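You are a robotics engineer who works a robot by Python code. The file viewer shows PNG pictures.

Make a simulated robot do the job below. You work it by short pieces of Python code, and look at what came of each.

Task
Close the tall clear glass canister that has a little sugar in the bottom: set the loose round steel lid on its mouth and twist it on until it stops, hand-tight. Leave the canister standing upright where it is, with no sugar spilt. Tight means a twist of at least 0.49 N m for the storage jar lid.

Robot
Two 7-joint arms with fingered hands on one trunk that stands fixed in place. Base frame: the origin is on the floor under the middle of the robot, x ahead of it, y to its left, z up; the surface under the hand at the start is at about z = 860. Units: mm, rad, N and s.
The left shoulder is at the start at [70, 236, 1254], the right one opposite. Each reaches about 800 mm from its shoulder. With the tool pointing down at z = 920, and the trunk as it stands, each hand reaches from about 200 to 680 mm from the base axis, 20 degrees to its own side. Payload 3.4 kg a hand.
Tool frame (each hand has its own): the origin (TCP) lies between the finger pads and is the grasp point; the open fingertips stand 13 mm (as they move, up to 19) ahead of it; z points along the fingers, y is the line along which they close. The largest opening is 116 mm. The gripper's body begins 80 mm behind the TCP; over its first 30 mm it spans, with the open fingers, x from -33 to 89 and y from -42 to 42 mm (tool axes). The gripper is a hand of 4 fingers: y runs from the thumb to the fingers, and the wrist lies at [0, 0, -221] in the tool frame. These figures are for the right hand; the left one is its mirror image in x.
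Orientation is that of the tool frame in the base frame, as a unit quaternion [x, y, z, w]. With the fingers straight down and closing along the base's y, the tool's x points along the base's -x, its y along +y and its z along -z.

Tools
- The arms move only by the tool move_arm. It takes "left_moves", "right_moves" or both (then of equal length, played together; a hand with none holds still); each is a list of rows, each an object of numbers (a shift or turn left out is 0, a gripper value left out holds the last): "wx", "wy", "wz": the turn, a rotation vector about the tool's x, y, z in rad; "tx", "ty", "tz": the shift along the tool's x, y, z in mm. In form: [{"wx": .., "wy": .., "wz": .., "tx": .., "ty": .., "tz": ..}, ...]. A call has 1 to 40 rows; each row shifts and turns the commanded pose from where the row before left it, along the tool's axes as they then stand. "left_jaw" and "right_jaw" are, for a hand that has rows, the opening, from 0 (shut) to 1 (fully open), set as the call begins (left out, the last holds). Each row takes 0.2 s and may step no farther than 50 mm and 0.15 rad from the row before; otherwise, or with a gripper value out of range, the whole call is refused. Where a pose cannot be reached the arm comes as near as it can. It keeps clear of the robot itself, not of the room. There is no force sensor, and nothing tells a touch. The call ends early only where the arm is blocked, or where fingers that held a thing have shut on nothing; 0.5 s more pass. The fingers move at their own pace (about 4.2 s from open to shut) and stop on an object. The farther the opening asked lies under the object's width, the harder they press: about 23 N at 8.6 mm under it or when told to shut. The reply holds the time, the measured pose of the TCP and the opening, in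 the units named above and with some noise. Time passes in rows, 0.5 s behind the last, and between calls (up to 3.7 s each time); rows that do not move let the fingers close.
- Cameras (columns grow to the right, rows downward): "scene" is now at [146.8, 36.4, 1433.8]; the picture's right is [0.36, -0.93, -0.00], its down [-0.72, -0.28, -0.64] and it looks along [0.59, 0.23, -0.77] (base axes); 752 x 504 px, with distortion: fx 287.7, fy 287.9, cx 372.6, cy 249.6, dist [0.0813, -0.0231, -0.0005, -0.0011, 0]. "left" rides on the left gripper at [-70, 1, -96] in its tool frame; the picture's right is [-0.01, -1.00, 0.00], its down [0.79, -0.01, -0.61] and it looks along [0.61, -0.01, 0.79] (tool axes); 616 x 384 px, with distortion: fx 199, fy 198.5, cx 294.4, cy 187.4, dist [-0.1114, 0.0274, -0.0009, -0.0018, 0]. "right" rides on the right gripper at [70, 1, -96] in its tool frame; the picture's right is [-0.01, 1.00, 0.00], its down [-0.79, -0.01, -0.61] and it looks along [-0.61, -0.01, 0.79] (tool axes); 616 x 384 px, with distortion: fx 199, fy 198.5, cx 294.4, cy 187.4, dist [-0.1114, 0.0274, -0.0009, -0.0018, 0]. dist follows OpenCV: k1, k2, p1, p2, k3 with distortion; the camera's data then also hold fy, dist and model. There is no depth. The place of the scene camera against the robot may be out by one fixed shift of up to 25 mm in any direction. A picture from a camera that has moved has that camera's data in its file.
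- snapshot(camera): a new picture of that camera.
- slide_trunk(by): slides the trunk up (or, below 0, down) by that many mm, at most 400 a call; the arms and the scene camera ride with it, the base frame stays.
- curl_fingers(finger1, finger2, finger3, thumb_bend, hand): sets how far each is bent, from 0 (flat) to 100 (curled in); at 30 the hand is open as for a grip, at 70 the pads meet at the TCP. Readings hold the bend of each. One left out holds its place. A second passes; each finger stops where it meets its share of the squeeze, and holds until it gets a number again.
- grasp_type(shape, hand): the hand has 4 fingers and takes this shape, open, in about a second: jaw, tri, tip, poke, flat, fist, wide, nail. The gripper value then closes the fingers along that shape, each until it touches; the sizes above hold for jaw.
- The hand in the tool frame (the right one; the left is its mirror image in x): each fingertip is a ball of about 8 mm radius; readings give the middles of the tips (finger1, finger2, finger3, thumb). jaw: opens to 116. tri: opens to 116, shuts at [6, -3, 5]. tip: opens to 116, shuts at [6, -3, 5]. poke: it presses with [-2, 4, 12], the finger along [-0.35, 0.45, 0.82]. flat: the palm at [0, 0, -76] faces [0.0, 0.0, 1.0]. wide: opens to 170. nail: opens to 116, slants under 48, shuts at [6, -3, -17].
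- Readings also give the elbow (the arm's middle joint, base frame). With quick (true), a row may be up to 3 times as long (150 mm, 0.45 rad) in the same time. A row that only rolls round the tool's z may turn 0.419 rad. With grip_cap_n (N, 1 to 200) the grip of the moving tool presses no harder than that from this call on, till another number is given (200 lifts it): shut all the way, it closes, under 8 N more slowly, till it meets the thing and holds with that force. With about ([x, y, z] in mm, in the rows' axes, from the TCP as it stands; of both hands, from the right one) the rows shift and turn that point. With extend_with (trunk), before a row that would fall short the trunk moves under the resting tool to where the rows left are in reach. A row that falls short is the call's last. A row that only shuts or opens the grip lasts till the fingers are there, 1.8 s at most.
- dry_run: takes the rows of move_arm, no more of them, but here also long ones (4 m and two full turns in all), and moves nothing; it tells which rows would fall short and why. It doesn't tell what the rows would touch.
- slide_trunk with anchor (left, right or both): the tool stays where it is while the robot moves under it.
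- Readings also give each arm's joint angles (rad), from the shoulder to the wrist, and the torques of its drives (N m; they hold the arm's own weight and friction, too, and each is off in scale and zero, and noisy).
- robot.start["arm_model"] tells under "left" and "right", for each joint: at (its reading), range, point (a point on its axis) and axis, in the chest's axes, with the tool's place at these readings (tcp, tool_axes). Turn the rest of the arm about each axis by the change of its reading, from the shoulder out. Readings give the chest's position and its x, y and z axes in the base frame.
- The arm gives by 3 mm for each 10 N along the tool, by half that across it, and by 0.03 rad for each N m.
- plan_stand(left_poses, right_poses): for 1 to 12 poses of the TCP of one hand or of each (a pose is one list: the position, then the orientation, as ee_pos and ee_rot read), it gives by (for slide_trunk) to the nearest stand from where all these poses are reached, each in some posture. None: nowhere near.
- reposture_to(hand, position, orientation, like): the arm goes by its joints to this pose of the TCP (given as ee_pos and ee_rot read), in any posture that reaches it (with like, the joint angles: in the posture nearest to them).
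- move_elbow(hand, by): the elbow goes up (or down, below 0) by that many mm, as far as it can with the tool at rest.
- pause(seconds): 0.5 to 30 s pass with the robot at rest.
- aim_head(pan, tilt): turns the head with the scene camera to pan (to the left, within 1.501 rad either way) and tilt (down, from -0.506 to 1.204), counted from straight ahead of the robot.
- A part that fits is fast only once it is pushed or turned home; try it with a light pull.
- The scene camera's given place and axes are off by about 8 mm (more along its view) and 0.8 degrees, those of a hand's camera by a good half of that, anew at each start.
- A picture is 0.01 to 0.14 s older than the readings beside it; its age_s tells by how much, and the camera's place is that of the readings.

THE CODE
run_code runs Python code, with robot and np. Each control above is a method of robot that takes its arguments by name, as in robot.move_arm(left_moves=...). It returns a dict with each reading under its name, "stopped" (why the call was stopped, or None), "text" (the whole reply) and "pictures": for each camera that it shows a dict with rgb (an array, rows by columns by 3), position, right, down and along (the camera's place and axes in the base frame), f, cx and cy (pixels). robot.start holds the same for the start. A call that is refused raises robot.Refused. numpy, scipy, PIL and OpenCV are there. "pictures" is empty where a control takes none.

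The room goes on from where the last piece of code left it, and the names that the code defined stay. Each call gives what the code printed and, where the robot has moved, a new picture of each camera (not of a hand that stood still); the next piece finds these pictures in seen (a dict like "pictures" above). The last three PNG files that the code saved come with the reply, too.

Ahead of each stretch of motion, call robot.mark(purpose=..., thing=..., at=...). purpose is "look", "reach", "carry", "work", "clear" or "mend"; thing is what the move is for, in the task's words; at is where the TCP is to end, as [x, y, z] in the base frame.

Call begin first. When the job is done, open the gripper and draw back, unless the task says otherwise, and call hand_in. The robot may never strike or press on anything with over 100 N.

Request:
begin()

```text
The code runs in /workdir/runs/start0.
time: 0.0
left_ee_pos: [473.9, 316.5, 1212.3]
left_ee_rot: [0.001, 1.0, 0.0, 0.0]
left_finger_gap: 115.8
left_shape: jaw
left_bend: [30.0, 30.0, 30.0, 30.0]
left_fingertips: [[-18.6, 66.0, 5.2], [19.2, 65.7, 4.9], [19.1, -65.7, 5.0], [-18.7, -65.5, 5.0]]
left_joint angles: [-0.55, 2.283, 0.737, 1.585, 2.162, -1.607, 2.039]
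left_joint torques: [9.42, 5.26, 4.8, -3.3, -0.06, -0.02, -0.07]
left_elbow: [189.8, 429.9, 1408.1]
right_ee_pos: [494.0, -118.9, 1253.8]
right_ee_rot: [0.0, 1.0, 0.0, -0.001]
right_finger_gap: 115.8
right_shape: jaw
right_bend: [30.0, 30.0, 30.0, 30.0]
right_fingertips: [[18.7, 65.6, 5.3], [-18.9, 65.2, 4.7], [-18.8, -66.6, 5.2], [19.8, -65.5, 5.7]]
right_joint angles: [2.204, 0.45, -1.792, 1.335, -1.035, 1.768, 2.445]
right_joint torques: [11.99, -0.28, 4.92, -1.95, 0.08, -0.15, -0.09]
right_elbow: [280.5, -329.9, 1401.2]
trunk travel left (down, up): [-761.0, 179.0]
chest position: [4.1, 0.5, 1255.2]
chest axes: [[1.0, -0.0002, -0.0028], [0.0002, 1.0, -0.0007], [0.0028, 0.0007, 1.0]]
head pan, tilt: [0.365, 0.88]
at 0 s; pictures: scene, right, left
```

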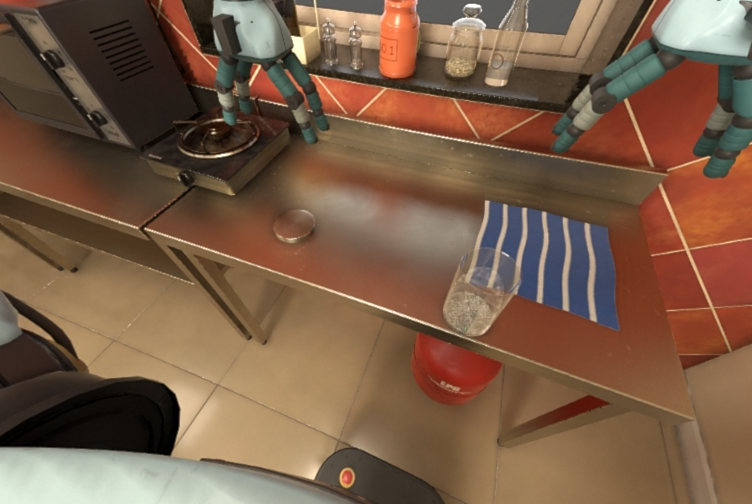

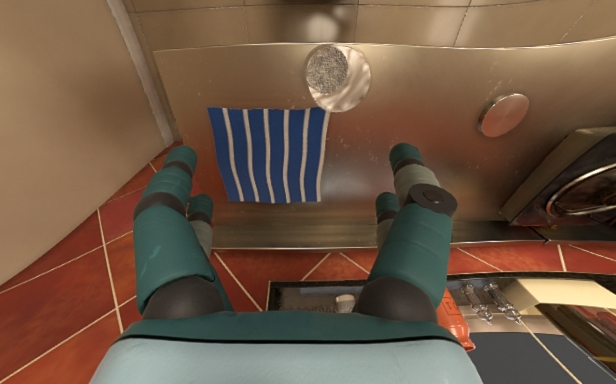

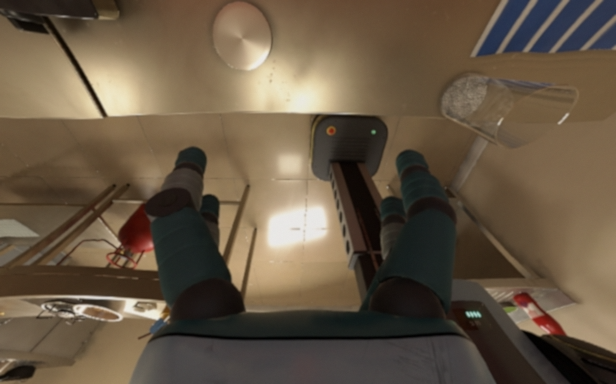

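```python
import numpy as np, cv2
from PIL import Image
s=robot.start
print(s.keys())
for k,p in s['pictures'].items():
    print(k,{a:(b if a!='rgb' else b.shape) for a,b in p.items()})
print(s['arm_model'])
def save(p,name,box=None,sc=4):
    im=Image.fromarray(p['rgb'])
    if box: im=im.crop(box)
    im=im.resize((im.width*sc,im.height*sc),Image.BICUBIC)
    im.save(name)
save(s['pictures']['scene'],'a.png',(420,230,540,350),8)
save(s['pictures']['right'],'b.png',(280,20,400,140),8)
save(s['pictures']['left'],'c.png',(430,50,600,170),6)
```

```text
dict_keys(['stopped', 'text', 'time', 'left_ee_pos', 'left_ee_rot', 'left_finger_gap', 'left_shape', 'left_bend', 'left_fingertips', 'left_joint angles', 'left_joint torques', 'left_elbow', 'right_ee_pos', 'right_ee_rot', 'right_finger_gap', 'right_shape', 'right_bend', 'right_fingertips', 'right_joint angles', 'right_joint torques', 'right_elbow', 'trunk travel left (down, up)', 'chest position', 'chest axes', 'head pan, tilt', 'pictures', 'arm_model'])
scene {'position': array([ 146.8,   36.4, 1433.8]), 'right': array([ 3.573e-01, -9.340e-01, -4.000e-04]), 'down': array([-0.7209, -0.2755, -0.6359]), 'along': array([ 0.5938,  0.2274, -0.7718]), 'f': 287.7, 'cx': 372.6, 'cy': 249.6, 'fy': 287.9, 'dist': array([ 0.0813, -0.0231, -0.0005, -0.0011,  0.    ]), 'model': 'radial', 'age_s': 0.043, 'rgb': (504, 752, 3)}
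right {'position': array([ 425.2, -118.8, 1349.2]), 'right': array([ 1.e-02,  1.e+00, -6.e-04]), 'down': array([ 0.7948, -0.0076,  0.6068]), 'along': array([ 0.6067, -0.0065, -0.7949]), 'f': 199.0, 'cx': 294.4, 'cy': 187.4, 'fy': 198.5, 'dist': array([-0.1114,  0.0274, -0.0009, -0.0018,  0.    ]), 'model': 'radial', 'age_s': 0.048, 'rgb': (384, 616, 3)}
left {'position': array([ 544.6,  318.4, 1308.9]), 'right': array([ 0.0102, -1.    , -0.0016]), 'down': array([-0.7941, -0.0092,  0.6077]), 'along': array([-0.6076, -0.0049, -0.7942]), 'f': 199.0, 'cx': 294.4, 'cy': 187.4, 'fy': 198.5, 'dist': array([-0.1114,  0.0274, -0.0009, -0.0018,  0.    ]), 'model': 'radial', 'age_s': 0.037, 'rgb': (384, 616, 3)}
{'left': {'at': [-0.54943, 2.28341, 0.73705, 1.58441, 2.16229, -1.60815, 2.03802], 'range': [[-1.15192, 2.96706], [-0.40143, 2.56563], [-2.56563, 2.56563], [0.03491, 2.51327], [-2.86234, 2.86234], [-2.00713, 2.00713], [-3.00197, 3.00197]], 'point': [[66.5, 168.3, 0.4], [66.5, 235.2, 0.4], [94.3, 297.3, 46.3], [185.1, 429.5, 154.7], [281.9, 407.3, 174.8], [466.0, 314.5, 183.4], [466.3, 314.6, 128.4]], 'axis': [[0.0, -1.0, -0.0007], [0.8543, 0.0004, -0.5198], [-0.3398, -0.7563, -0.559], [0.2829, 0.4847, -0.8277], [-0.8922, 0.4497, -0.0416], [-0.45, -0.893, -0.0031], [-0.0051, -0.0008, 1.0]], 'slides': [False, False, False, False, False, False, False], 'tcp': [467.1, 314.7, -38.0], 'tool_axes': [[-1.0, -0.0006, -0.0051], [-0.0006, 1.0, 0.0008], [0.0051, 0.0008, -1.0]]}, 'right': {'at': [2.20487, 0.45064, -1.79193, 1.335, -1.03585, 1.76854, 2.44538], 'range': [[-1.15192, 2.96706], [-0.40143, 2.56563], [-2.56563, 2.56563], [0.03491, 2.51327], [-2.86234, 2.86234], [-2.00713, 2.00713], [-3.00197, 3.00197]], 'point': [[66.5, -170.0, 0.2], [66.5, -236.9, 0.1], [125.8, -272.7, 44.0],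 [277.9, -331.0, 148.7], [355.9, -276.0, 182.5], [485.6, -120.8, 223.7], [485.8, -120.7, 168.7]], 'axis': [[0.0, -1.0, -0.0007], [0.5947, 0.0005, -0.8039], [0.7237, -0.4359, 0.535], [-0.5034, 0.1969, 0.8413], [0.6281, 0.752, 0.1998], [-0.7671, 0.6415, -0.0032], [0.0046, 0.0006, -1.0]], 'slides': [False, False, False, False, False, False, False], 'tcp': [486.6, -120.6, 2.3], 'tool_axes': [[-1.0, 0.0002, -0.0046], [0.0002, 1.0, 0.0006], [0.0046, 0.0006, -1.0]]}}
at 0 s; pictures: a.png, b.png, c.png
```

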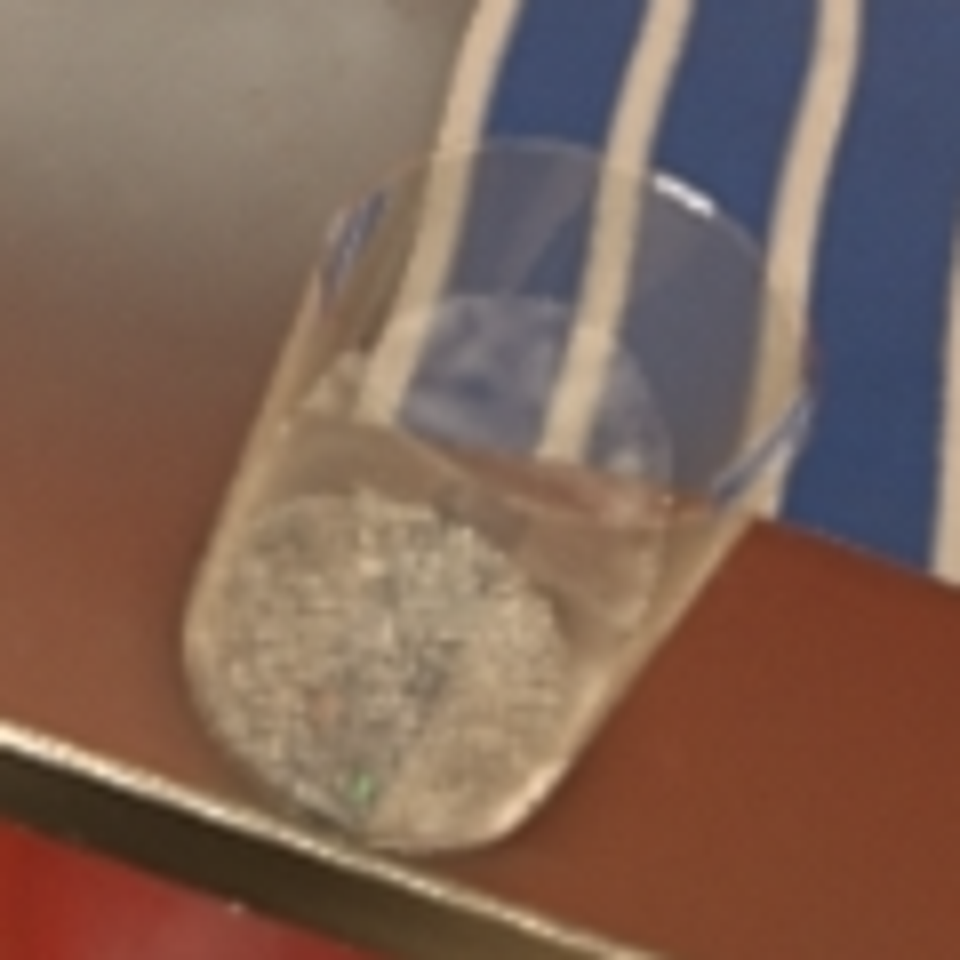

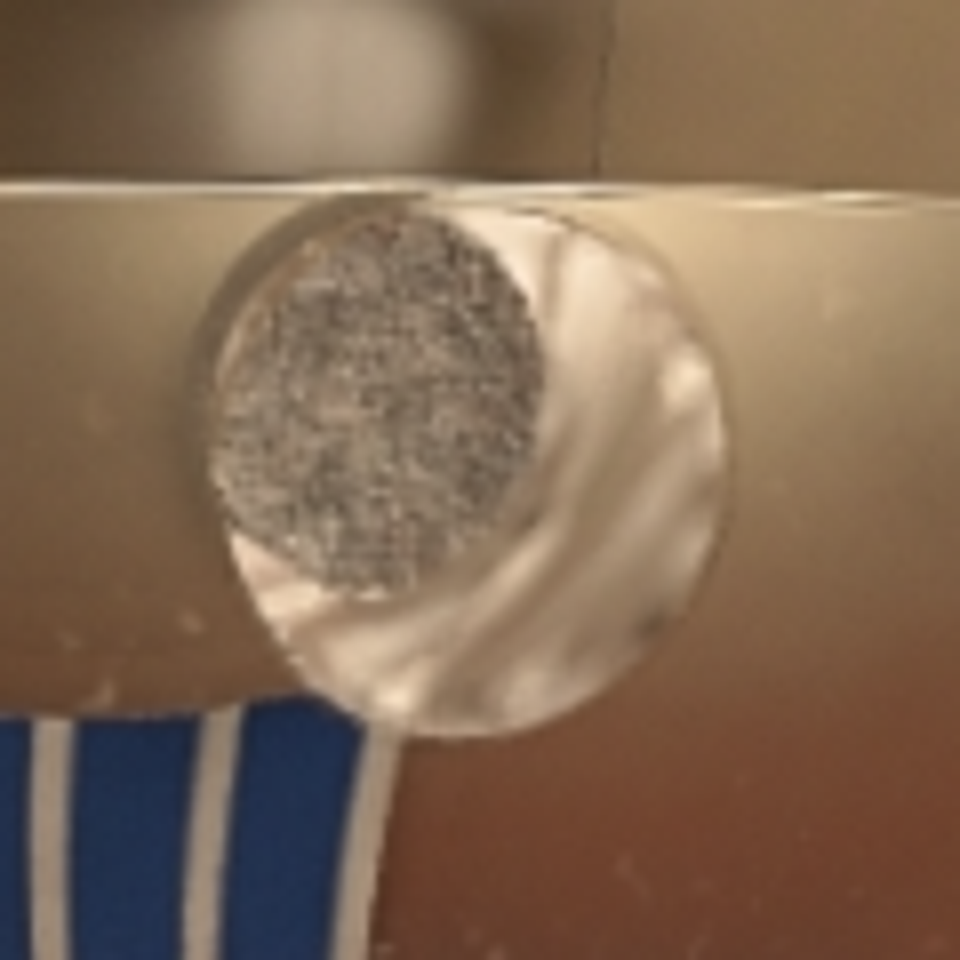

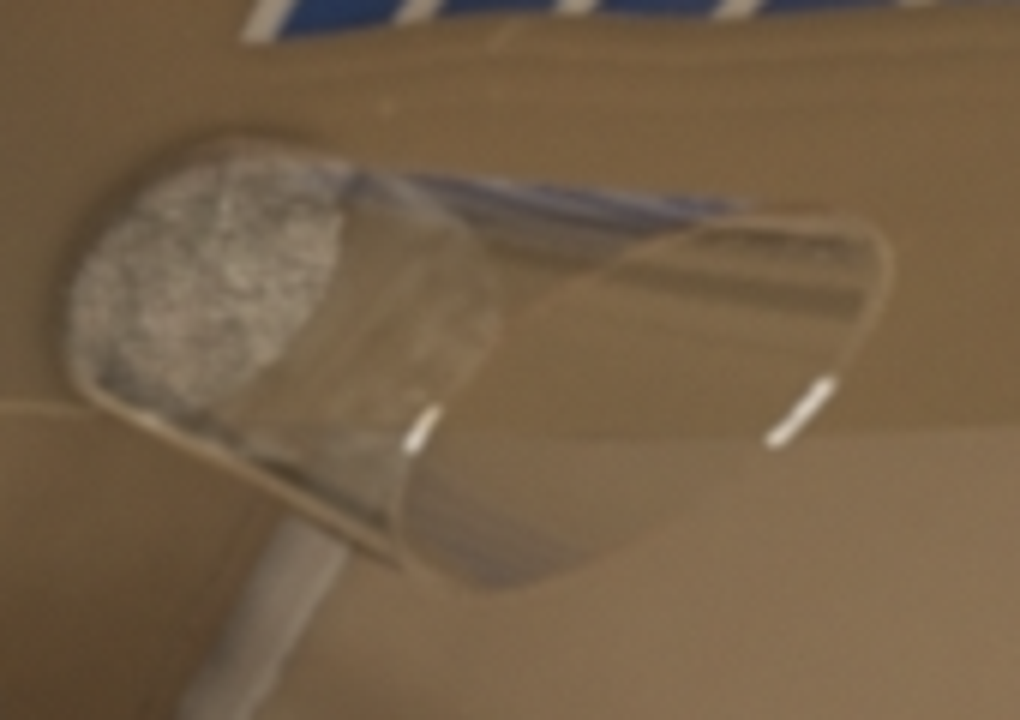

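```python
from scipy.optimize import least_squares
from scipy.spatial.transform import Rotation as Rot
P0=s['pictures']
def K(p): return np.array([[p['f'],0,p['cx']],[0,p.get('fy',p['f']),p['cy']],[0,0,1.]])
def Rc(p): return np.array([p['right'],p['down'],p['along']])
def proj(p,X):
    X=np.atleast_2d(X).astype(float)
    c=(X-p['position'])@Rc(p).T
    uv,_=cv2.projectPoints(c,np.zeros(3),np.zeros(3),K(p),np.array(p['dist'],float))
    return uv[:,0]
def ray(p,uv):
    uv=np.atleast_2d(uv).astype(float)
    n=cv2.undistortPointsIter(uv[:,None],K(p),np.array(p['dist'],float),None,None,(3,100,1e-9))[:,0]
    d=np.c_[n,np.ones(len(n))]@Rc(p)
    return d/np.linalg.norm(d,axis=1)[:,None]
def onz(p,uv,z):
    d=ray(p,uv); t=(z-p['position'][2])/d[:,2]
    return p['position']+d*t[:,None]
def cr(pts,box,sc): return (np.array(pts,float)+0.5)/sc-0.5+np.array(box[:2])
rim={'scene':cr([(520,138),(430,160),(350,210),(318,275),(340,370),(420,450),(520,505),(640,525),(730,500),(800,420),(815,360),(770,265),(685,192),(600,150)],(420,230),8),
'right':cr([(470,203),(600,228),(690,320),(732,450),(700,590),(610,690),(470,740),(350,715),(260,620),(210,470),(240,330),(330,235)],(280,20),8),
'left':cr([(820,212),(885,240),(880,310),(802,412),(640,535),(500,588),(410,555),(395,500),(423,428),(500,335),(620,260),(720,222)],(430,50),6)}
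def fitc(X):
    f=lambda a:np.hypot(X[:,0]-a[0],X[:,1]-a[1])-a[2]
    r=least_squares(f,[*X[:,:2].mean(0),40]); return r.x.round(1),np.std(r.fun).round(2)
for z in (980,1000,1020,1040,1060):
    print(z,[(k,fitc(onz(P0[k],rim[k],z))) for k in rim])
save(P0['scene'],'a.png',(260,195,330,255),12)
save(P0['right'],'b.png',(470,80,540,150),12)
save(P0['left'],'c.png',(200,0,290,80),10)
```

```text
980 [('scene', (array([530. , -56.8,  55.7]), np.float64(1.13))), ('right', (array([478.7, -44.5,  54.9]), np.float64(1.81))), ('left', (array([ 451.8, -112.1,   55.5]), np.float64(1.07)))]
1000 [('scene', (array([513.1, -52.7,  53.2]), np.float64(1.08))), ('right', (array([475.8, -48.5,  52. ]), np.float64(1.72))), ('left', (array([457.4, -85.9,  52.1]), np.float64(1.01)))]
1020 [('scene', (array([496.2, -48.6,  50.8]), np.float64(1.03))), ('right', (array([472.9, -52.6,  49. ]), np.float64(1.62))), ('left', (array([463.1, -59.7,  48.7]), np.float64(0.94)))]
1040 [('scene', (array([479.3, -44.4,  48.3]), np.float64(0.98))), ('right', (array([470. , -56.6,  46. ]), np.float64(1.52))), ('left', (array([468.7, -33.5,  45.4]), np.float64(0.88)))]
1060 [('scene', (array([462.4, -40.3,  45.9]), np.float64(0.93))), ('right', (array([467.1, -60.6,  43. ]), np.float64(1.42))), ('left', (array([474.4,  -7.4,  42. ]), np.float64(0.81)))]
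at 0 s; pictures: a.png, b.png, c.png
```

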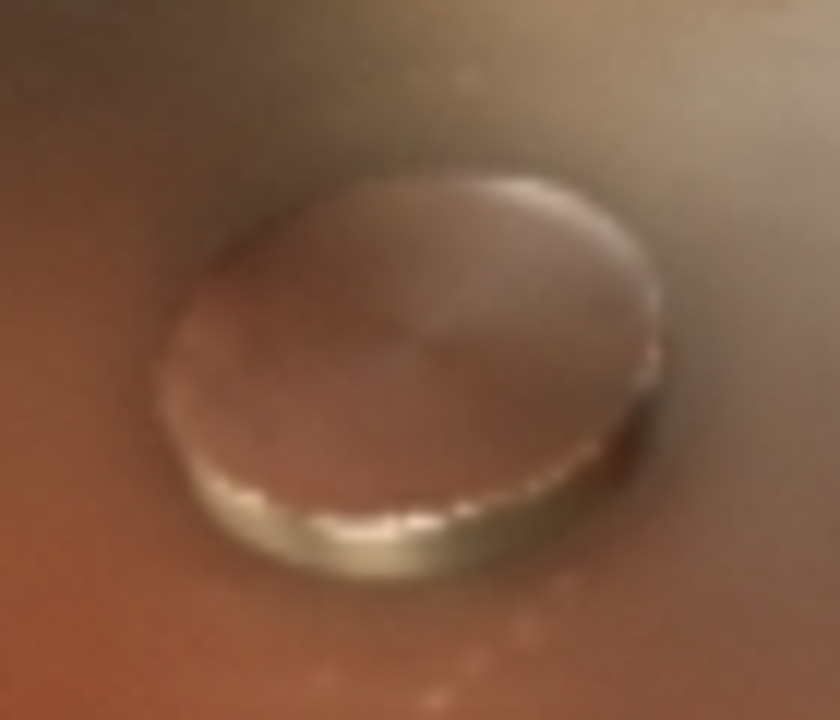

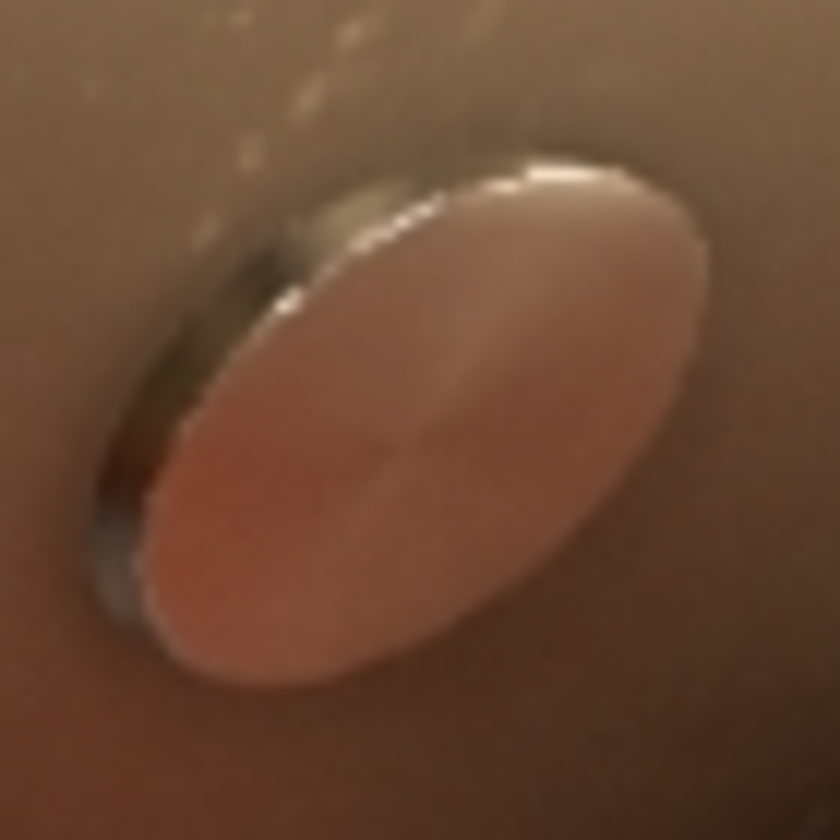

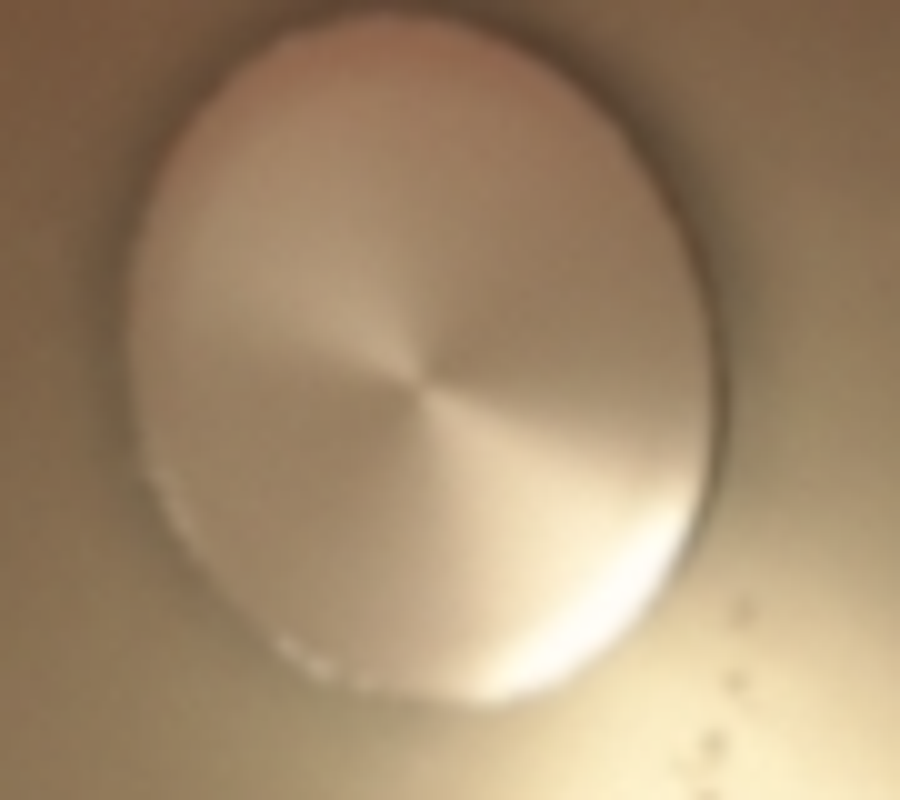

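```python
lidpts={'scene':cr([(480,175),(590,210),(655,290),(650,380),(580,462),(460,512),(350,527),(240,497),(175,440),(160,370),(200,285),(280,215),(370,182)],(260,195),12),
'right':cr([(560,165),(660,190),(710,260),(680,390),(590,520),(460,625),(290,688),(180,655),(138,570),(175,440),(288,302),(420,210)],(470,80),12),
'left':cr([(390,12),(520,40),(630,140),(695,270),(715,400),(690,540),(610,650),(490,705),(320,672),(200,560),(140,440),(128,310),(165,160),(260,55)],(200,0),10)}
lidc={'scene':cr([(420,340)],(260,195),12),'right':cr([(410,447)],(470,80),12),'left':cr([(421,387)],(200,0),10)}
def tri(obs):
    A=np.zeros((3,3));b=np.zeros(3)
    for p,uv in obs:
        d=ray(p,uv)[0];M=np.eye(3)-np.outer(d,d);A+=M;b+=M@p['position']
    X=np.linalg.solve(A,b)
    return X.round(1),[(proj(p,X)[0]-np.ravel(uv)).round(1) for p,uv in obs]
print(tri([(P0[k],lidc[k]) for k in lidc]))
print(tri([(P0[k],lidc[k]) for k in ('left','right')]))
for z in (860,870,880,890):
    print(z,[(k,fitc(onz(P0[k],lidpts[k],z))) for k in rim])
for k in ('scene','right','left'): save(P0[k],k+'.png',None,2)
```

```text
(array([557.9, 405.8, 901. ]), [array([0.5, 3.4]), array([4.6, 1. ]), array([ 1.4, -3.4])])
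(array([556.8, 411.3, 885.2]), [array([ 0.3, -2.3]), array([ 1.3, -1.4])])
860 [('scene', (array([599.4, 443.2,  56.7]), np.float64(0.56))), ('right', (array([567.7, 438.3,  56.8]), np.float64(0.62))), ('left', (array([554.2, 417.7,  55.9]), np.float64(0.52)))]
870 [('scene', (array([591.5, 436.1,  55.7]), np.float64(0.55))), ('right', (array([564.8, 426.9,  55.7]), np.float64(0.6))), ('left', (array([554. , 415.4,  54.6]), np.float64(0.51)))]
880 [('scene', (array([583.6, 429. ,  54.7]), np.float64(0.54))), ('right', (array([561.8, 415.5,  54.5]), np.float64(0.59))), ('left', (array([553.8, 413.2,  53.4]), np.float64(0.5)))]
890 [('scene', (array([575.7, 421.9,  53.7]), np.float64(0.53))), ('right', (array([558.9, 404.1,  53.4]), np.float64(0.58))), ('left', (array([553.6, 411. ,  52.1]), np.float64(0.49)))]
at 0 s; pictures: scene.png, right.png, left.png
```

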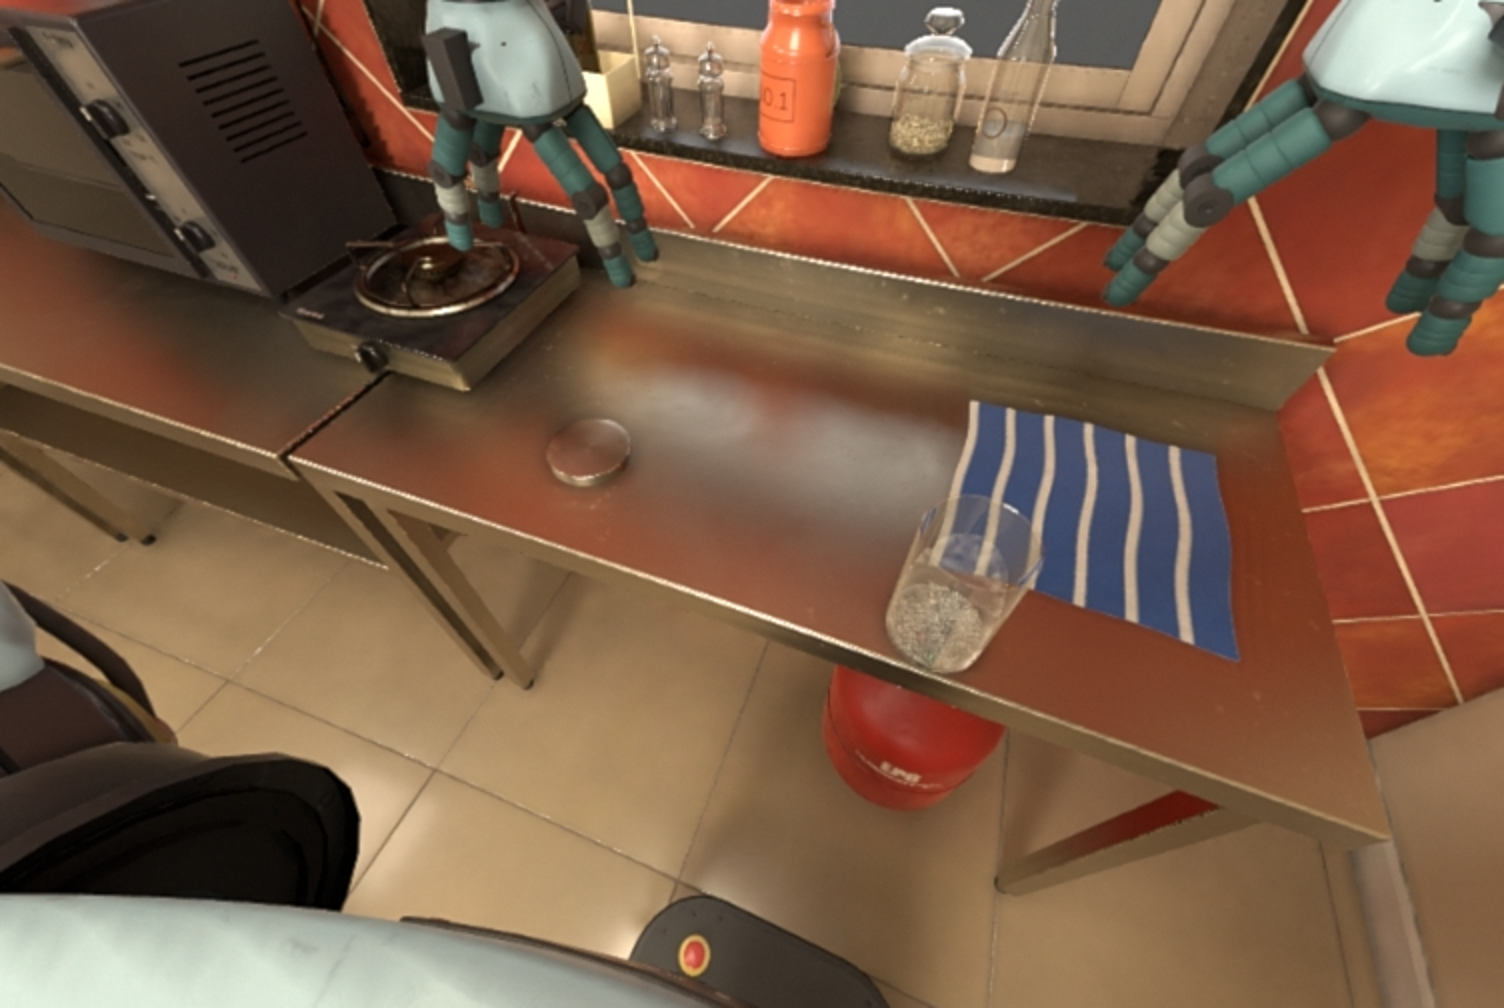

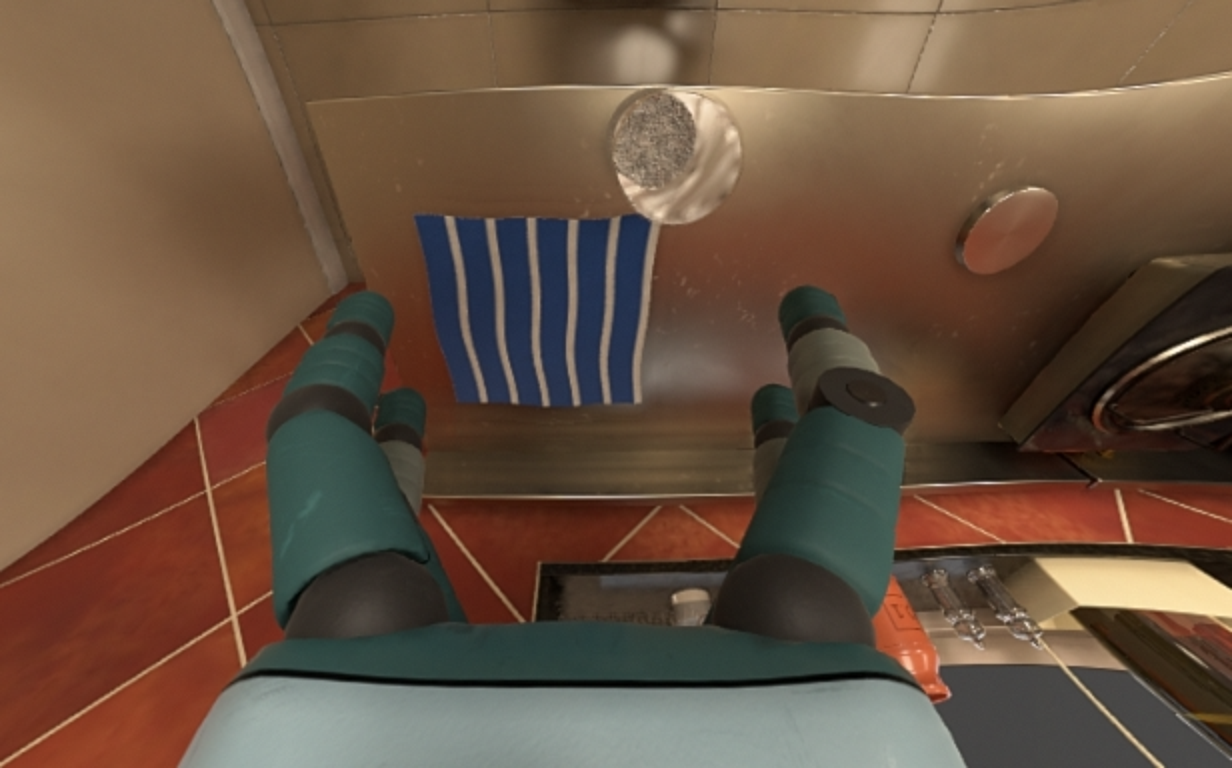

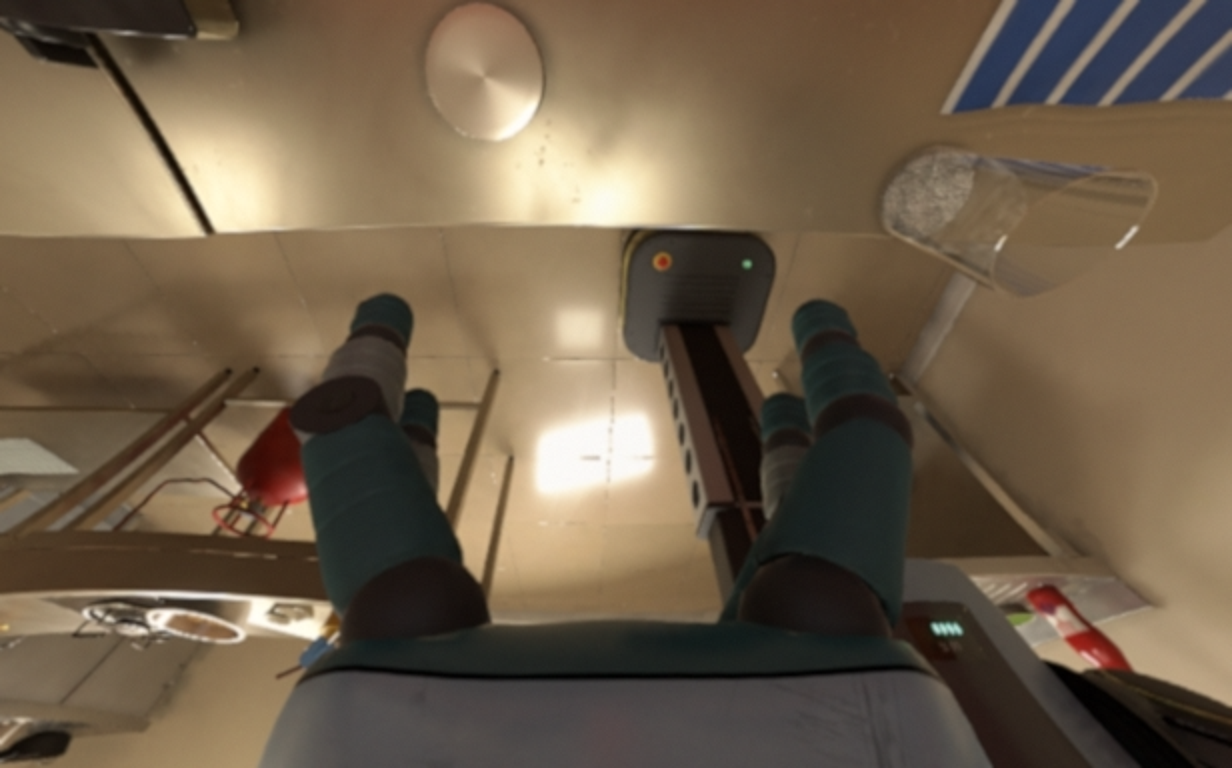

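```python
from PIL import ImageDraw
def pose(r,h): return np.array(r[h+'_ee_pos'],float),Rot.from_quat(r[h+'_ee_rot']).as_matrix()
def tips(r,h):
    p,R=pose(r,h); return p+np.array(r[h+'_fingertips'])@R.T
def ov(p,name,box,sc,pts=(),curves=(),gain=1):
    a=np.clip(p['rgb'].astype(float)*gain,0,255).astype(np.uint8)
    im=Image.fromarray(a)
    if box is None: box=(0,0,im.width,im.height)
    im=im.crop(box); im=im.resize((im.width*sc,im.height*sc),Image.BICUBIC); d=ImageDraw.Draw(im)
    tf=lambda X:(proj(p,X)-np.array(box[:2])+0.5)*sc-0.5
    if len(pts):
        for u,v in tf(np.array(pts)): d.ellipse((u-3,v-3,u+3,v+3),fill=(255,0,0))
    for c in curves:
        for u,v in tf(c): d.ellipse((u-1,v-1,u+1,v+1),fill=(0,255,0))
    im.save(name)
def circ(c,r,z,n=72):
    t=np.linspace(0,2*np.pi,n,endpoint=False); return np.c_[c[0]+r*np.cos(t),c[1]+r*np.sin(t),np.full(n,z)]
ov(P0['scene'],'a.png',(200,60,350,160),8,tips(s,'left'),gain=1.4)
ov(P0['scene'],'b.png',(535,90,752,200),6,tips(s,'right'),gain=1.4)
ov(P0['left'],'c.png',(150,130,450,250),5,tips(s,'left'),gain=1.5)
r=robot.dry_run(left_moves=[{'tx':-80,'ty':96,'tz':336}])
print(r)
```

```text
{'stopped': None, 'text': 'left hand would fall short: row 1 (row 1: joint 1, 2 at its end (1 is at the shoulder); short by 48.0 mm and 0.0 rad; another posture of the arm reaches the last pose; with extend_with the robot looks for a place from which the rows are in reach)\nleft fingertips at the last pose, as now bent (base frame): [[572.0, 478.0, 873.0], [534.0, 478.0, 873.0], [534.0, 346.0, 873.0], [572.0, 346.0, 873.0]]', 'left hand would fall short': 'row 1 (row 1: joint 1, 2 at its end (1 is at the shoulder); short by 48.0 mm and 0.0 rad; another posture of the arm reaches the last pose; with extend_with the robot looks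 for a place from which the rows are in reach)', 'left fingertips at the last pose, as now bent (base frame)': [[572.0, 478.0, 873.0], [534.0, 478.0, 873.0], [534.0, 346.0, 873.0], [572.0, 346.0, 873.0]], 'pictures': {}}
at 0 s; pictures: scene, a.png, b.png, c.png
```

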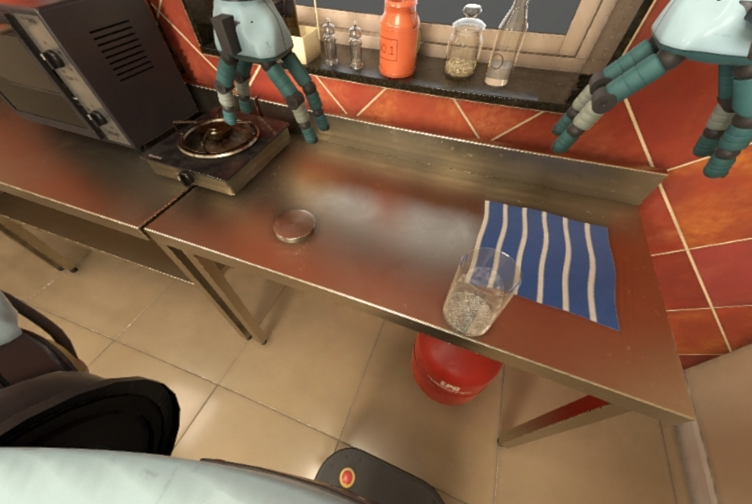

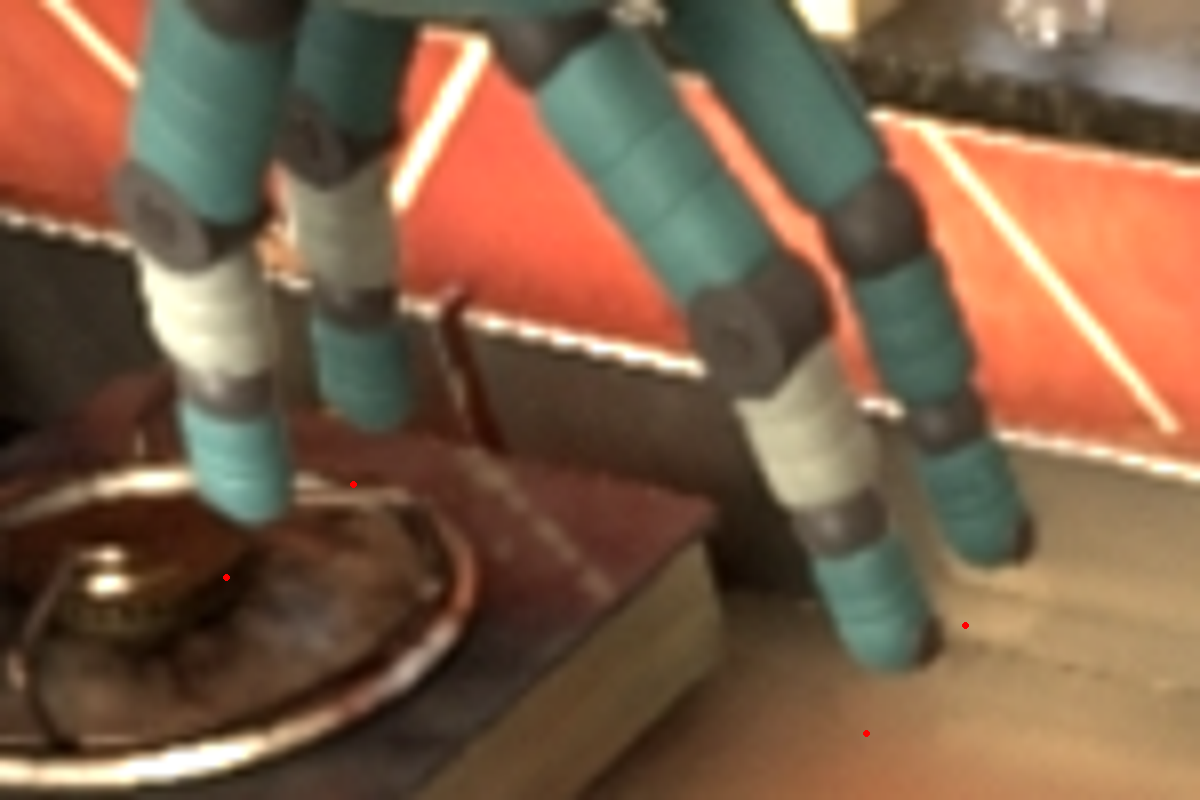

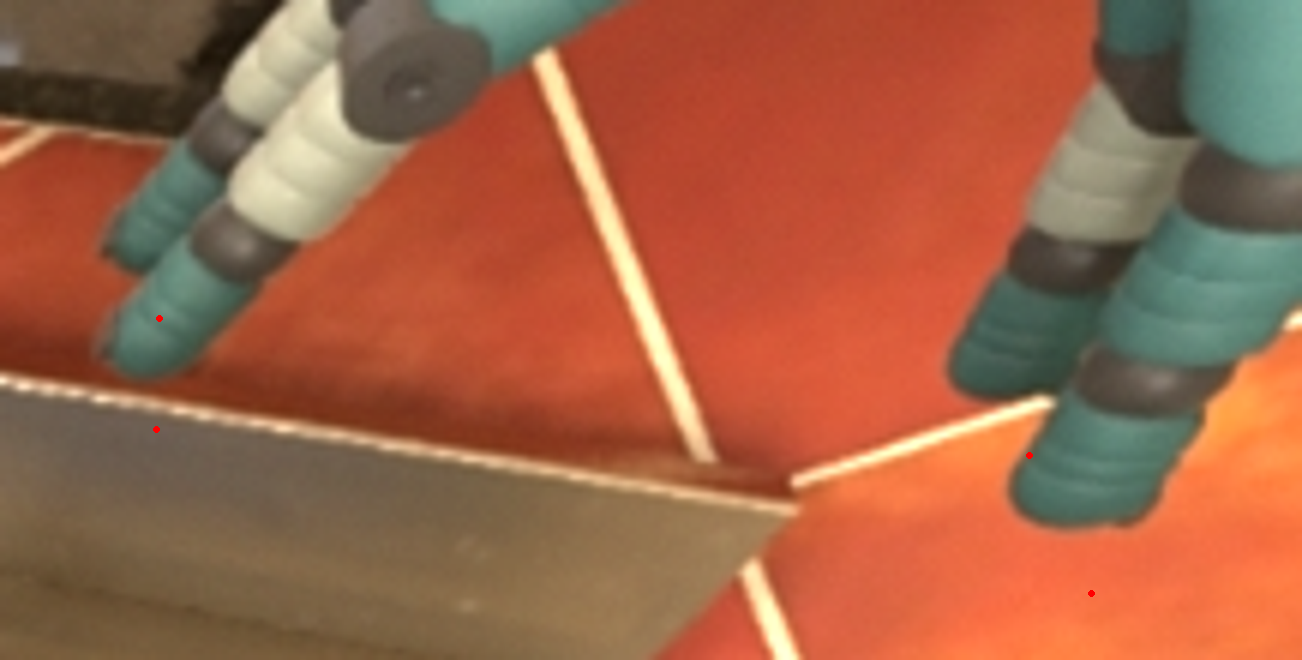

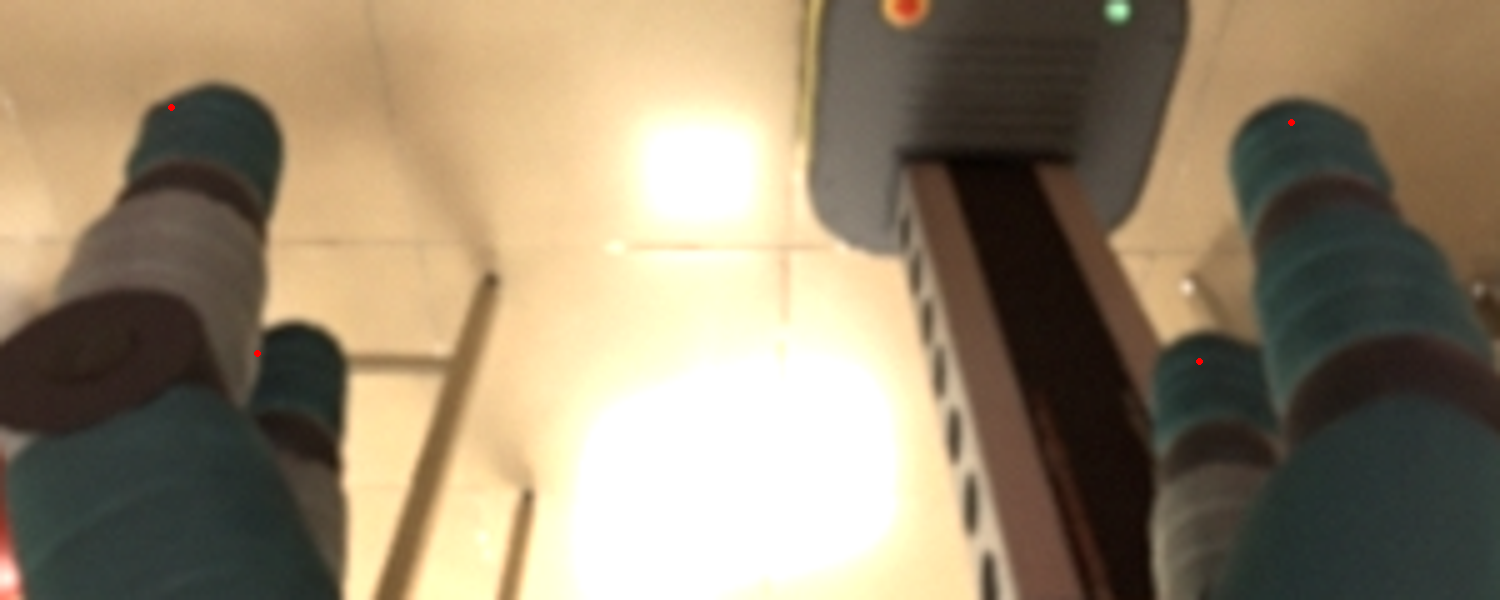

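```python
AM=s['arm_model']
def fk(h,q,r=s,full=False):
    m=AM[h]; R=np.eye(3); t=np.zeros(3); pts=[]
    for i in range(7):
        a=np.array(m['axis'][i]);a=a/np.linalg.norm(a);p=np.array(m['point'][i])
        pts.append(R@p+t)
        Ri=Rot.from_rotvec(a*(q[i]-m['at'][i])).as_matrix()
        t=t+R@(p-Ri@p); R=R@Ri
    C=np.array(r['chest axes']).T; c=np.array(r['chest position'])
    P=C@(R@np.array(m['tcp'])+t)+c; RR=C@R@np.array(m['tool_axes']).T
    if full: return P,RR,np.array([C@x+c for x in pts])
    return P,RR
def ik(h,P,R,q0,r=s,w=0.3,elz=None):
    rg=np.array(AM[h]['range'])
    def f(q):
        p,RR,pts=fk(h,q,r,True)
        e=[p-P,200*Rot.from_matrix(RR@R.T).as_rotvec(),w*(q-q0)]
        if elz is not None: e.append([0.1*(pts[3][2]-elz)])
        return np.concatenate(e)
    o=least_squares(f,np.clip(q0,rg[:,0]+1e-3,rg[:,1]-1e-3),bounds=(rg[:,0],rg[:,1]))
    return o.x,np.linalg.norm(o.fun[:6]),fk(h,o.x,r,True)[2][3]
Rd=np.diag([-1.,1,-1])
def down(yaw): return Rot.from_euler('z',yaw).as_matrix()@Rd
def side(az,up=1,pitch=0):
    z=np.array([np.cos(az)*np.cos(pitch),np.sin(az)*np.cos(pitch),-np.sin(pitch)]); x=np.array([0,0,up*1.]); x=x-z*(x@z); x/=np.linalg.norm(x)
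    return np.c_[x,np.cross(z,x),z]
np.set_printoptions(precision=2,suppress=True,linewidth=160)
print(fk('left',s['left_joint angles']))
for yaw in np.radians([-180,-135,-90,-45,0,45,90,135]):
  for q0 in ([1.3,0.5,-1.2,1,-1.2,1.5,0],[1.3,0.5,-1.2,1,1.9,-1.5,0]):
    a=ik('left',np.array([554,413,876]),down(yaw),np.array(q0),elz=1180)
    b=ik('left',np.array([468,-53,1025]),down(yaw),a[0],elz=1230)
    print(round(np.degrees(yaw)),a[0],round(a[1],1),a[2],'|',b[0],round(b[1],1),b[2])
```

```text
(array([ 471.26,  315.  , 1215.3 ]), array([[-1., -0.,  0.],
       [-0.,  1., -0.],
       [-0., -0., -1.]]))
-180 [ 1.17  0.84 -1.41  0.96 -1.71  1.31  1.69] 0.0 [ 260.55  419.86 1180.  ] | [ 1.47  0.07 -1.47  1.32 -1.69  1.64  2.82] 0.0 [ 344.34  225.19 1229.99]
-180 [ 1.17  0.84 -1.41  0.96  1.43 -1.31 -1.45] 0.0 [ 260.56  419.86 1180.02] | [ 1.47  0.07 -1.47  1.32  1.45 -1.64 -0.32] 0.0 [ 344.34  225.18 1229.99]
-135 [ 1.17  0.84 -1.41  0.96 -1.71  1.31  2.48] 0.0 [ 260.59  419.82 1180.  ] | [ 2.25 -0.3  -2.57  1.3  -0.25  0.97  3.  ] 22.6 [ 286.08  140.12 1397.13]
-135 [ 1.17  0.84 -1.41  0.96  1.43 -1.31 -0.67] 0.0 [ 260.59  419.82 1180.01] | [ 1.47  0.07 -1.47  1.32  1.45 -1.64  0.46] 0.0 [ 344.34  225.14 1229.99]
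-90 [ 1.22  0.85 -1.5   0.98 -1.66  1.28 -3.  ] 1.7 [ 261.42  421.76 1187.22] | [ 1.47  0.07 -1.47  1.32 -1.69  1.64 -1.9 ] 0.0 [ 344.34  225.13 1230.  ]
-90 [ 1.17  0.84 -1.41  0.96  1.43 -1.31  0.12] 0.0 [ 260.64  419.77 1180.01] | [ 1.47  0.07 -1.47  1.32  1.45 -1.64  1.25] 0.0 [ 344.34  225.13 1229.99]
-45 [ 1.17  0.84 -1.41  0.96 -1.71  1.31 -2.24] 0.0 [ 260.66  419.76 1180.03] | [ 1.47  0.07 -1.47  1.32 -1.69  1.64 -1.11] 0.0 [ 344.34  225.16 1229.99]
-45 [ 1.17  0.84 -1.41  0.96  1.43 -1.31  0.91] 0.0 [ 260.66  419.75 1180.  ] | [ 1.47  0.07 -1.47  1.32  1.45 -1.64  2.03] 0.0 [ 344.34  225.15 1229.99]
0 [ 1.17  0.84 -1.41  0.96 -1.71  1.31 -1.45] 0.0 [ 260.65  419.77 1180.02] | [ 1.47  0.07 -1.47  1.32 -1.69  1.64 -0.33] 0.0 [ 344.34  225.21 1229.99]
0 [ 1.17  0.84 -1.41  0.96  1.43 -1.31  1.69] 0.0 [ 260.65  419.76 1180.  ] | [ 1.47  0.07 -1.47  1.32  1.45 -1.64  2.82] 0.0 [ 344.34  225.2  1229.99]
45 [ 1.17  0.84 -1.41  0.96 -1.71  1.31 -0.67] 0.0 [ 260.61  419.8  1180.02] | [ 1.47  0.07 -1.47  1.32 -1.69  1.64  0.46] 0.0 [ 344.34  225.25 1229.99]
45 [ 1.17  0.84 -1.41  0.96  1.43 -1.31  2.48] 0.0 [ 260.61  419.79 1180.  ] | [ 2.22 -0.3  -2.57  1.27  2.86 -0.99  3.  ] 24.3 [ 289.05  139.25 1391.89]
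90 [ 1.17  0.84 -1.41  0.96 -1.71  1.31  0.12] 0.0 [ 260.56  419.85 1180.01] | [ 1.47  0.07 -1.47  1.32 -1.69  1.64  1.25] 0.0 [ 344.34  225.26 1229.99]
90 [ 1.22  0.85 -1.5   0.98  1.48 -1.28 -3.  ] 1.7 [ 261.36  421.79 1187.13] | [ 1.47  0.07 -1.47  1.32  1.45 -1.64 -1.9 ] 0.0 [ 344.34  225.26 1230.  ]
135 [ 1.17  0.84 -1.41  0.96 -1.71  1.31  0.91] 0.0 [ 260.54  419.87 1180.01] | [ 1.47  0.07 -1.47  1.32 -1.69  1.64  2.03] 0.0 [ 344.34  225.23 1229.99]
135 [ 1.17  0.84 -1.41  0.96  1.43 -1.31 -2.24] 0.0 [ 260.55  419.87 1180.02] | [ 1.47  0.07 -1.47  1.32  1.45 -1.64 -1.11] 0.0 [ 344.34  225.23 1229.99]
at 0 s; pictures: none, as the robot has not moved
```

```python
qr0=np.array(s['right_joint angles'])
for up in (1,-1):
  for az in (20,45,60,75,90):
    for q0 in ([0.3,0.4,-0.5,1.5,0,0.5,0],[0.3,0.4,-0.5,1.5,0,-0.5,0],[0.3,0.4,-0.5,1.5,-2,0.8,2]):
        a=ik('right',np.array([468,-53,915]),side(np.radians(az),up),np.array(q0))
        print(up,az,a[0],round(a[1],1),a[2])
```

```text
1 20 [-0.34  0.19 -0.48  1.8   0.81  0.23  0.77] 0.0 [   2.95 -273.85  991.44]
1 20 [-0.36  0.16 -0.46  1.8   0.72  0.21  0.85] 0.0 [   0.03 -268.53  991.5 ]
1 20 [-0.5  -0.32 -0.11  1.8  -1.28  0.4   2.47] 0.0 [ -27.68 -147.61 1014.34]
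1 45 [ 0.15  0.75 -0.97  1.73  0.75  0.37  1.4 ] 0.0 [ 117.95 -406.43 1044.47]
1 45 [ 0.12  0.74 -0.93  1.73  0.68  0.35  1.45] 0.0 [ 112.76 -403.47 1041.03]
1 45 [-0.29  0.12 -0.17  1.73 -1.3   0.61  2.89] 0.0 [  20.05 -263.8   986.42]
1 60 [ 0.5   0.84 -1.3   1.59  0.44  0.55  1.9 ] 0.0 [ 173.76 -422.6  1081.27]
1 60 [-0.14 -0.07  0.09  1.59  1.57 -1.14 -0.14] 0.0 [  60.73 -219.63  981.04]
1 60 [-0.12  0.24 -0.2   1.59 -1.23  0.86  2.95] 0.0 [  65.64 -296.68  987.08]
1 75 [ 0.69  0.79 -1.43  1.38  0.12  0.8   2.28] 0.0 [ 209.63 -410.2  1093.86]
1 75 [ 0.06 -0.01  0.1   1.38  1.58 -1.41 -0.14] 0.0 [ 115.24 -237.05  984.01]
1 75 [ 0.08  0.29 -0.24  1.38 -1.18  1.14  2.95] 0.0 [ 119.52 -309.4   994.78]
1 90 [ 0.79  0.64 -1.44  1.08 -0.12  1.14  2.49] 0.0 [ 241.31 -376.48 1091.52]
1 90 [ 0.3   0.    0.13  1.08  1.51 -1.69 -0.2 ] 0.0 [ 177.75 -241.16 1002.15]
1 90 [ 0.32  0.26 -0.29  1.08 -1.2   1.45  2.91] 0.0 [ 179.79 -300.04 1011.13]
-1 20 [-0.45 -0.09 -0.27  1.8  -0.71  0.21 -1.07] 0.0 [ -23.03 -205.34  998.64]
-1 20 [ 0.14  0.62 -1.13  1.8  -1.47 -0.77  0.4 ] 0.0 [ 114.91 -374.66 1021.81]
-1 20 [-0.38  0.11 -0.41  1.8  -2.73 -0.18  1.1 ] 0.0 [  -7.16 -253.8   992.14]
-1 45 [-0.15  0.48 -0.51  1.73 -0.53  0.32 -0.73] 0.0 [  56.94 -350.8  1005.65]
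-1 45 [-0.14  0.5  -0.53  1.73 -0.47  0.32 -0.78] 0.0 [  59.72 -354.66 1007.31]
-1 45 [ 0.06  0.7  -0.85  1.73 -2.62 -0.32  1.58] 0.0 [ 103.06 -397.18 1034.62]
-1 60 [ 0.08  0.64 -0.68  1.59 -0.49  0.56 -0.59] 0.0 [ 110.66 -384.52 1027.14]
-1 60 [ 0.1   0.66 -0.72  1.59 -0.42  0.54 -0.64] 0.0 [ 115.47 -389.42 1031.31]
-1 60 [ 0.42  0.83 -1.2   1.59 -2.83 -0.53  1.99] 0.0 [ 164.18 -419.81 1073.08]
-1 75 [ 0.3   0.64 -0.81  1.38 -0.54  0.86 -0.47] 0.0 [ 158.9  -383.99 1040.79]
-1 75 [ 0.34  0.67 -0.88  1.38 -0.46  0.85 -0.52] 0.0 [ 164.52 -389.14 1046.87]
-1 75 [ 0.06  0.15 -0.07  1.38 -1.38  1.27 -0.15] 0.0 [ 114.42 -274.34  986.54]
-1 90 [ 0.53  0.55 -0.91  1.08 -0.59  1.21 -0.43] 0.0 [ 208.96 -358.93 1051.75]
-1 90 [ 0.56  0.57 -0.99  1.08 -0.52  1.19 -0.46] 0.0 [ 213.58 -363.15 1057.61]
-1 90 [ 0.3   0.17 -0.13  1.08 -1.36  1.54 -0.21] 0.0 [ 176.84 -278.97 1005.32]
at 0 s; pictures: none, as the robot has not moved
```

```python
ql0=np.array(s['left_joint angles'])
a=ik('left',np.array([554,413,985]),down(0),np.array([1.3,0.85,-1.4,1.0,1.43,-1.5,1.7]),elz=1240)
print(a)
for t in np.linspace(0,1,11):
    p,R,pts=fk('left',ql0+t*(a[0]-ql0),s,True); print(p,R[:,2],pts[3],pts[5])
qL=a[0]
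```

```text
(array([ 1.49,  0.95, -1.61,  1.14,  1.57, -1.46,  1.76]), np.float64(0.00021979334501835072), array([ 252.37,  441.58, 1239.95]))
[ 471.26  315.   1215.3 ] [ 0. -0. -1.] [ 189.77  430.15 1408.94] [ 470.72  315.05 1436.71]
[ 463.49  406.75 1222.01] [ 0.08 -0.01 -1.  ] [ 148.9   457.1  1398.37] [ 446.68  409.03 1442.76]
[ 443.04  481.52 1207.43] [ 0.12 -0.04 -0.99] [ 115.6   479.23 1374.81] [ 415.76  491.18 1426.94]
[ 422.08  532.25 1171.92] [ 0.15 -0.1  -0.98] [  93.92  495.68 1341.81] [ 389.28  554.1  1389.79]
[ 410.37  555.87 1122.26] [ 0.15 -0.17 -0.97] [  86.39  505.85 1304.18] [ 376.62  592.93 1337.91]
[ 412.63  553.73 1068.58] [ 0.14 -0.24 -0.96] [  93.63  509.47 1267.41] [ 382.51  605.91 1281.63]
[ 428.39  531.24 1020.79] [ 0.1  -0.29 -0.95] [ 114.24  506.6  1236.79] [ 406.15  594.46 1231.81]
[453.9  496.74 985.89] [ 0.05 -0.3  -0.95] [ 145.06  497.63 1216.71] [ 442.24  562.81 1196.88]
[484.87 459.88 967.38] [ 0.01 -0.26 -0.97] [ 181.68  483.22 1210.08] [ 483.28  517.21 1181.23]
[518.54 429.72 966.6 ] [-0.02 -0.16 -0.99] [ 219.08  464.22 1218.03] [ 522.18  464.91 1185.16]
[554. 413. 985.] [-0. -0. -1.] [ 252.37  441.58 1239.95] [ 554.05  412.97 1206.4 ]
at 0 s; pictures: none, as the robot has not moved
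```

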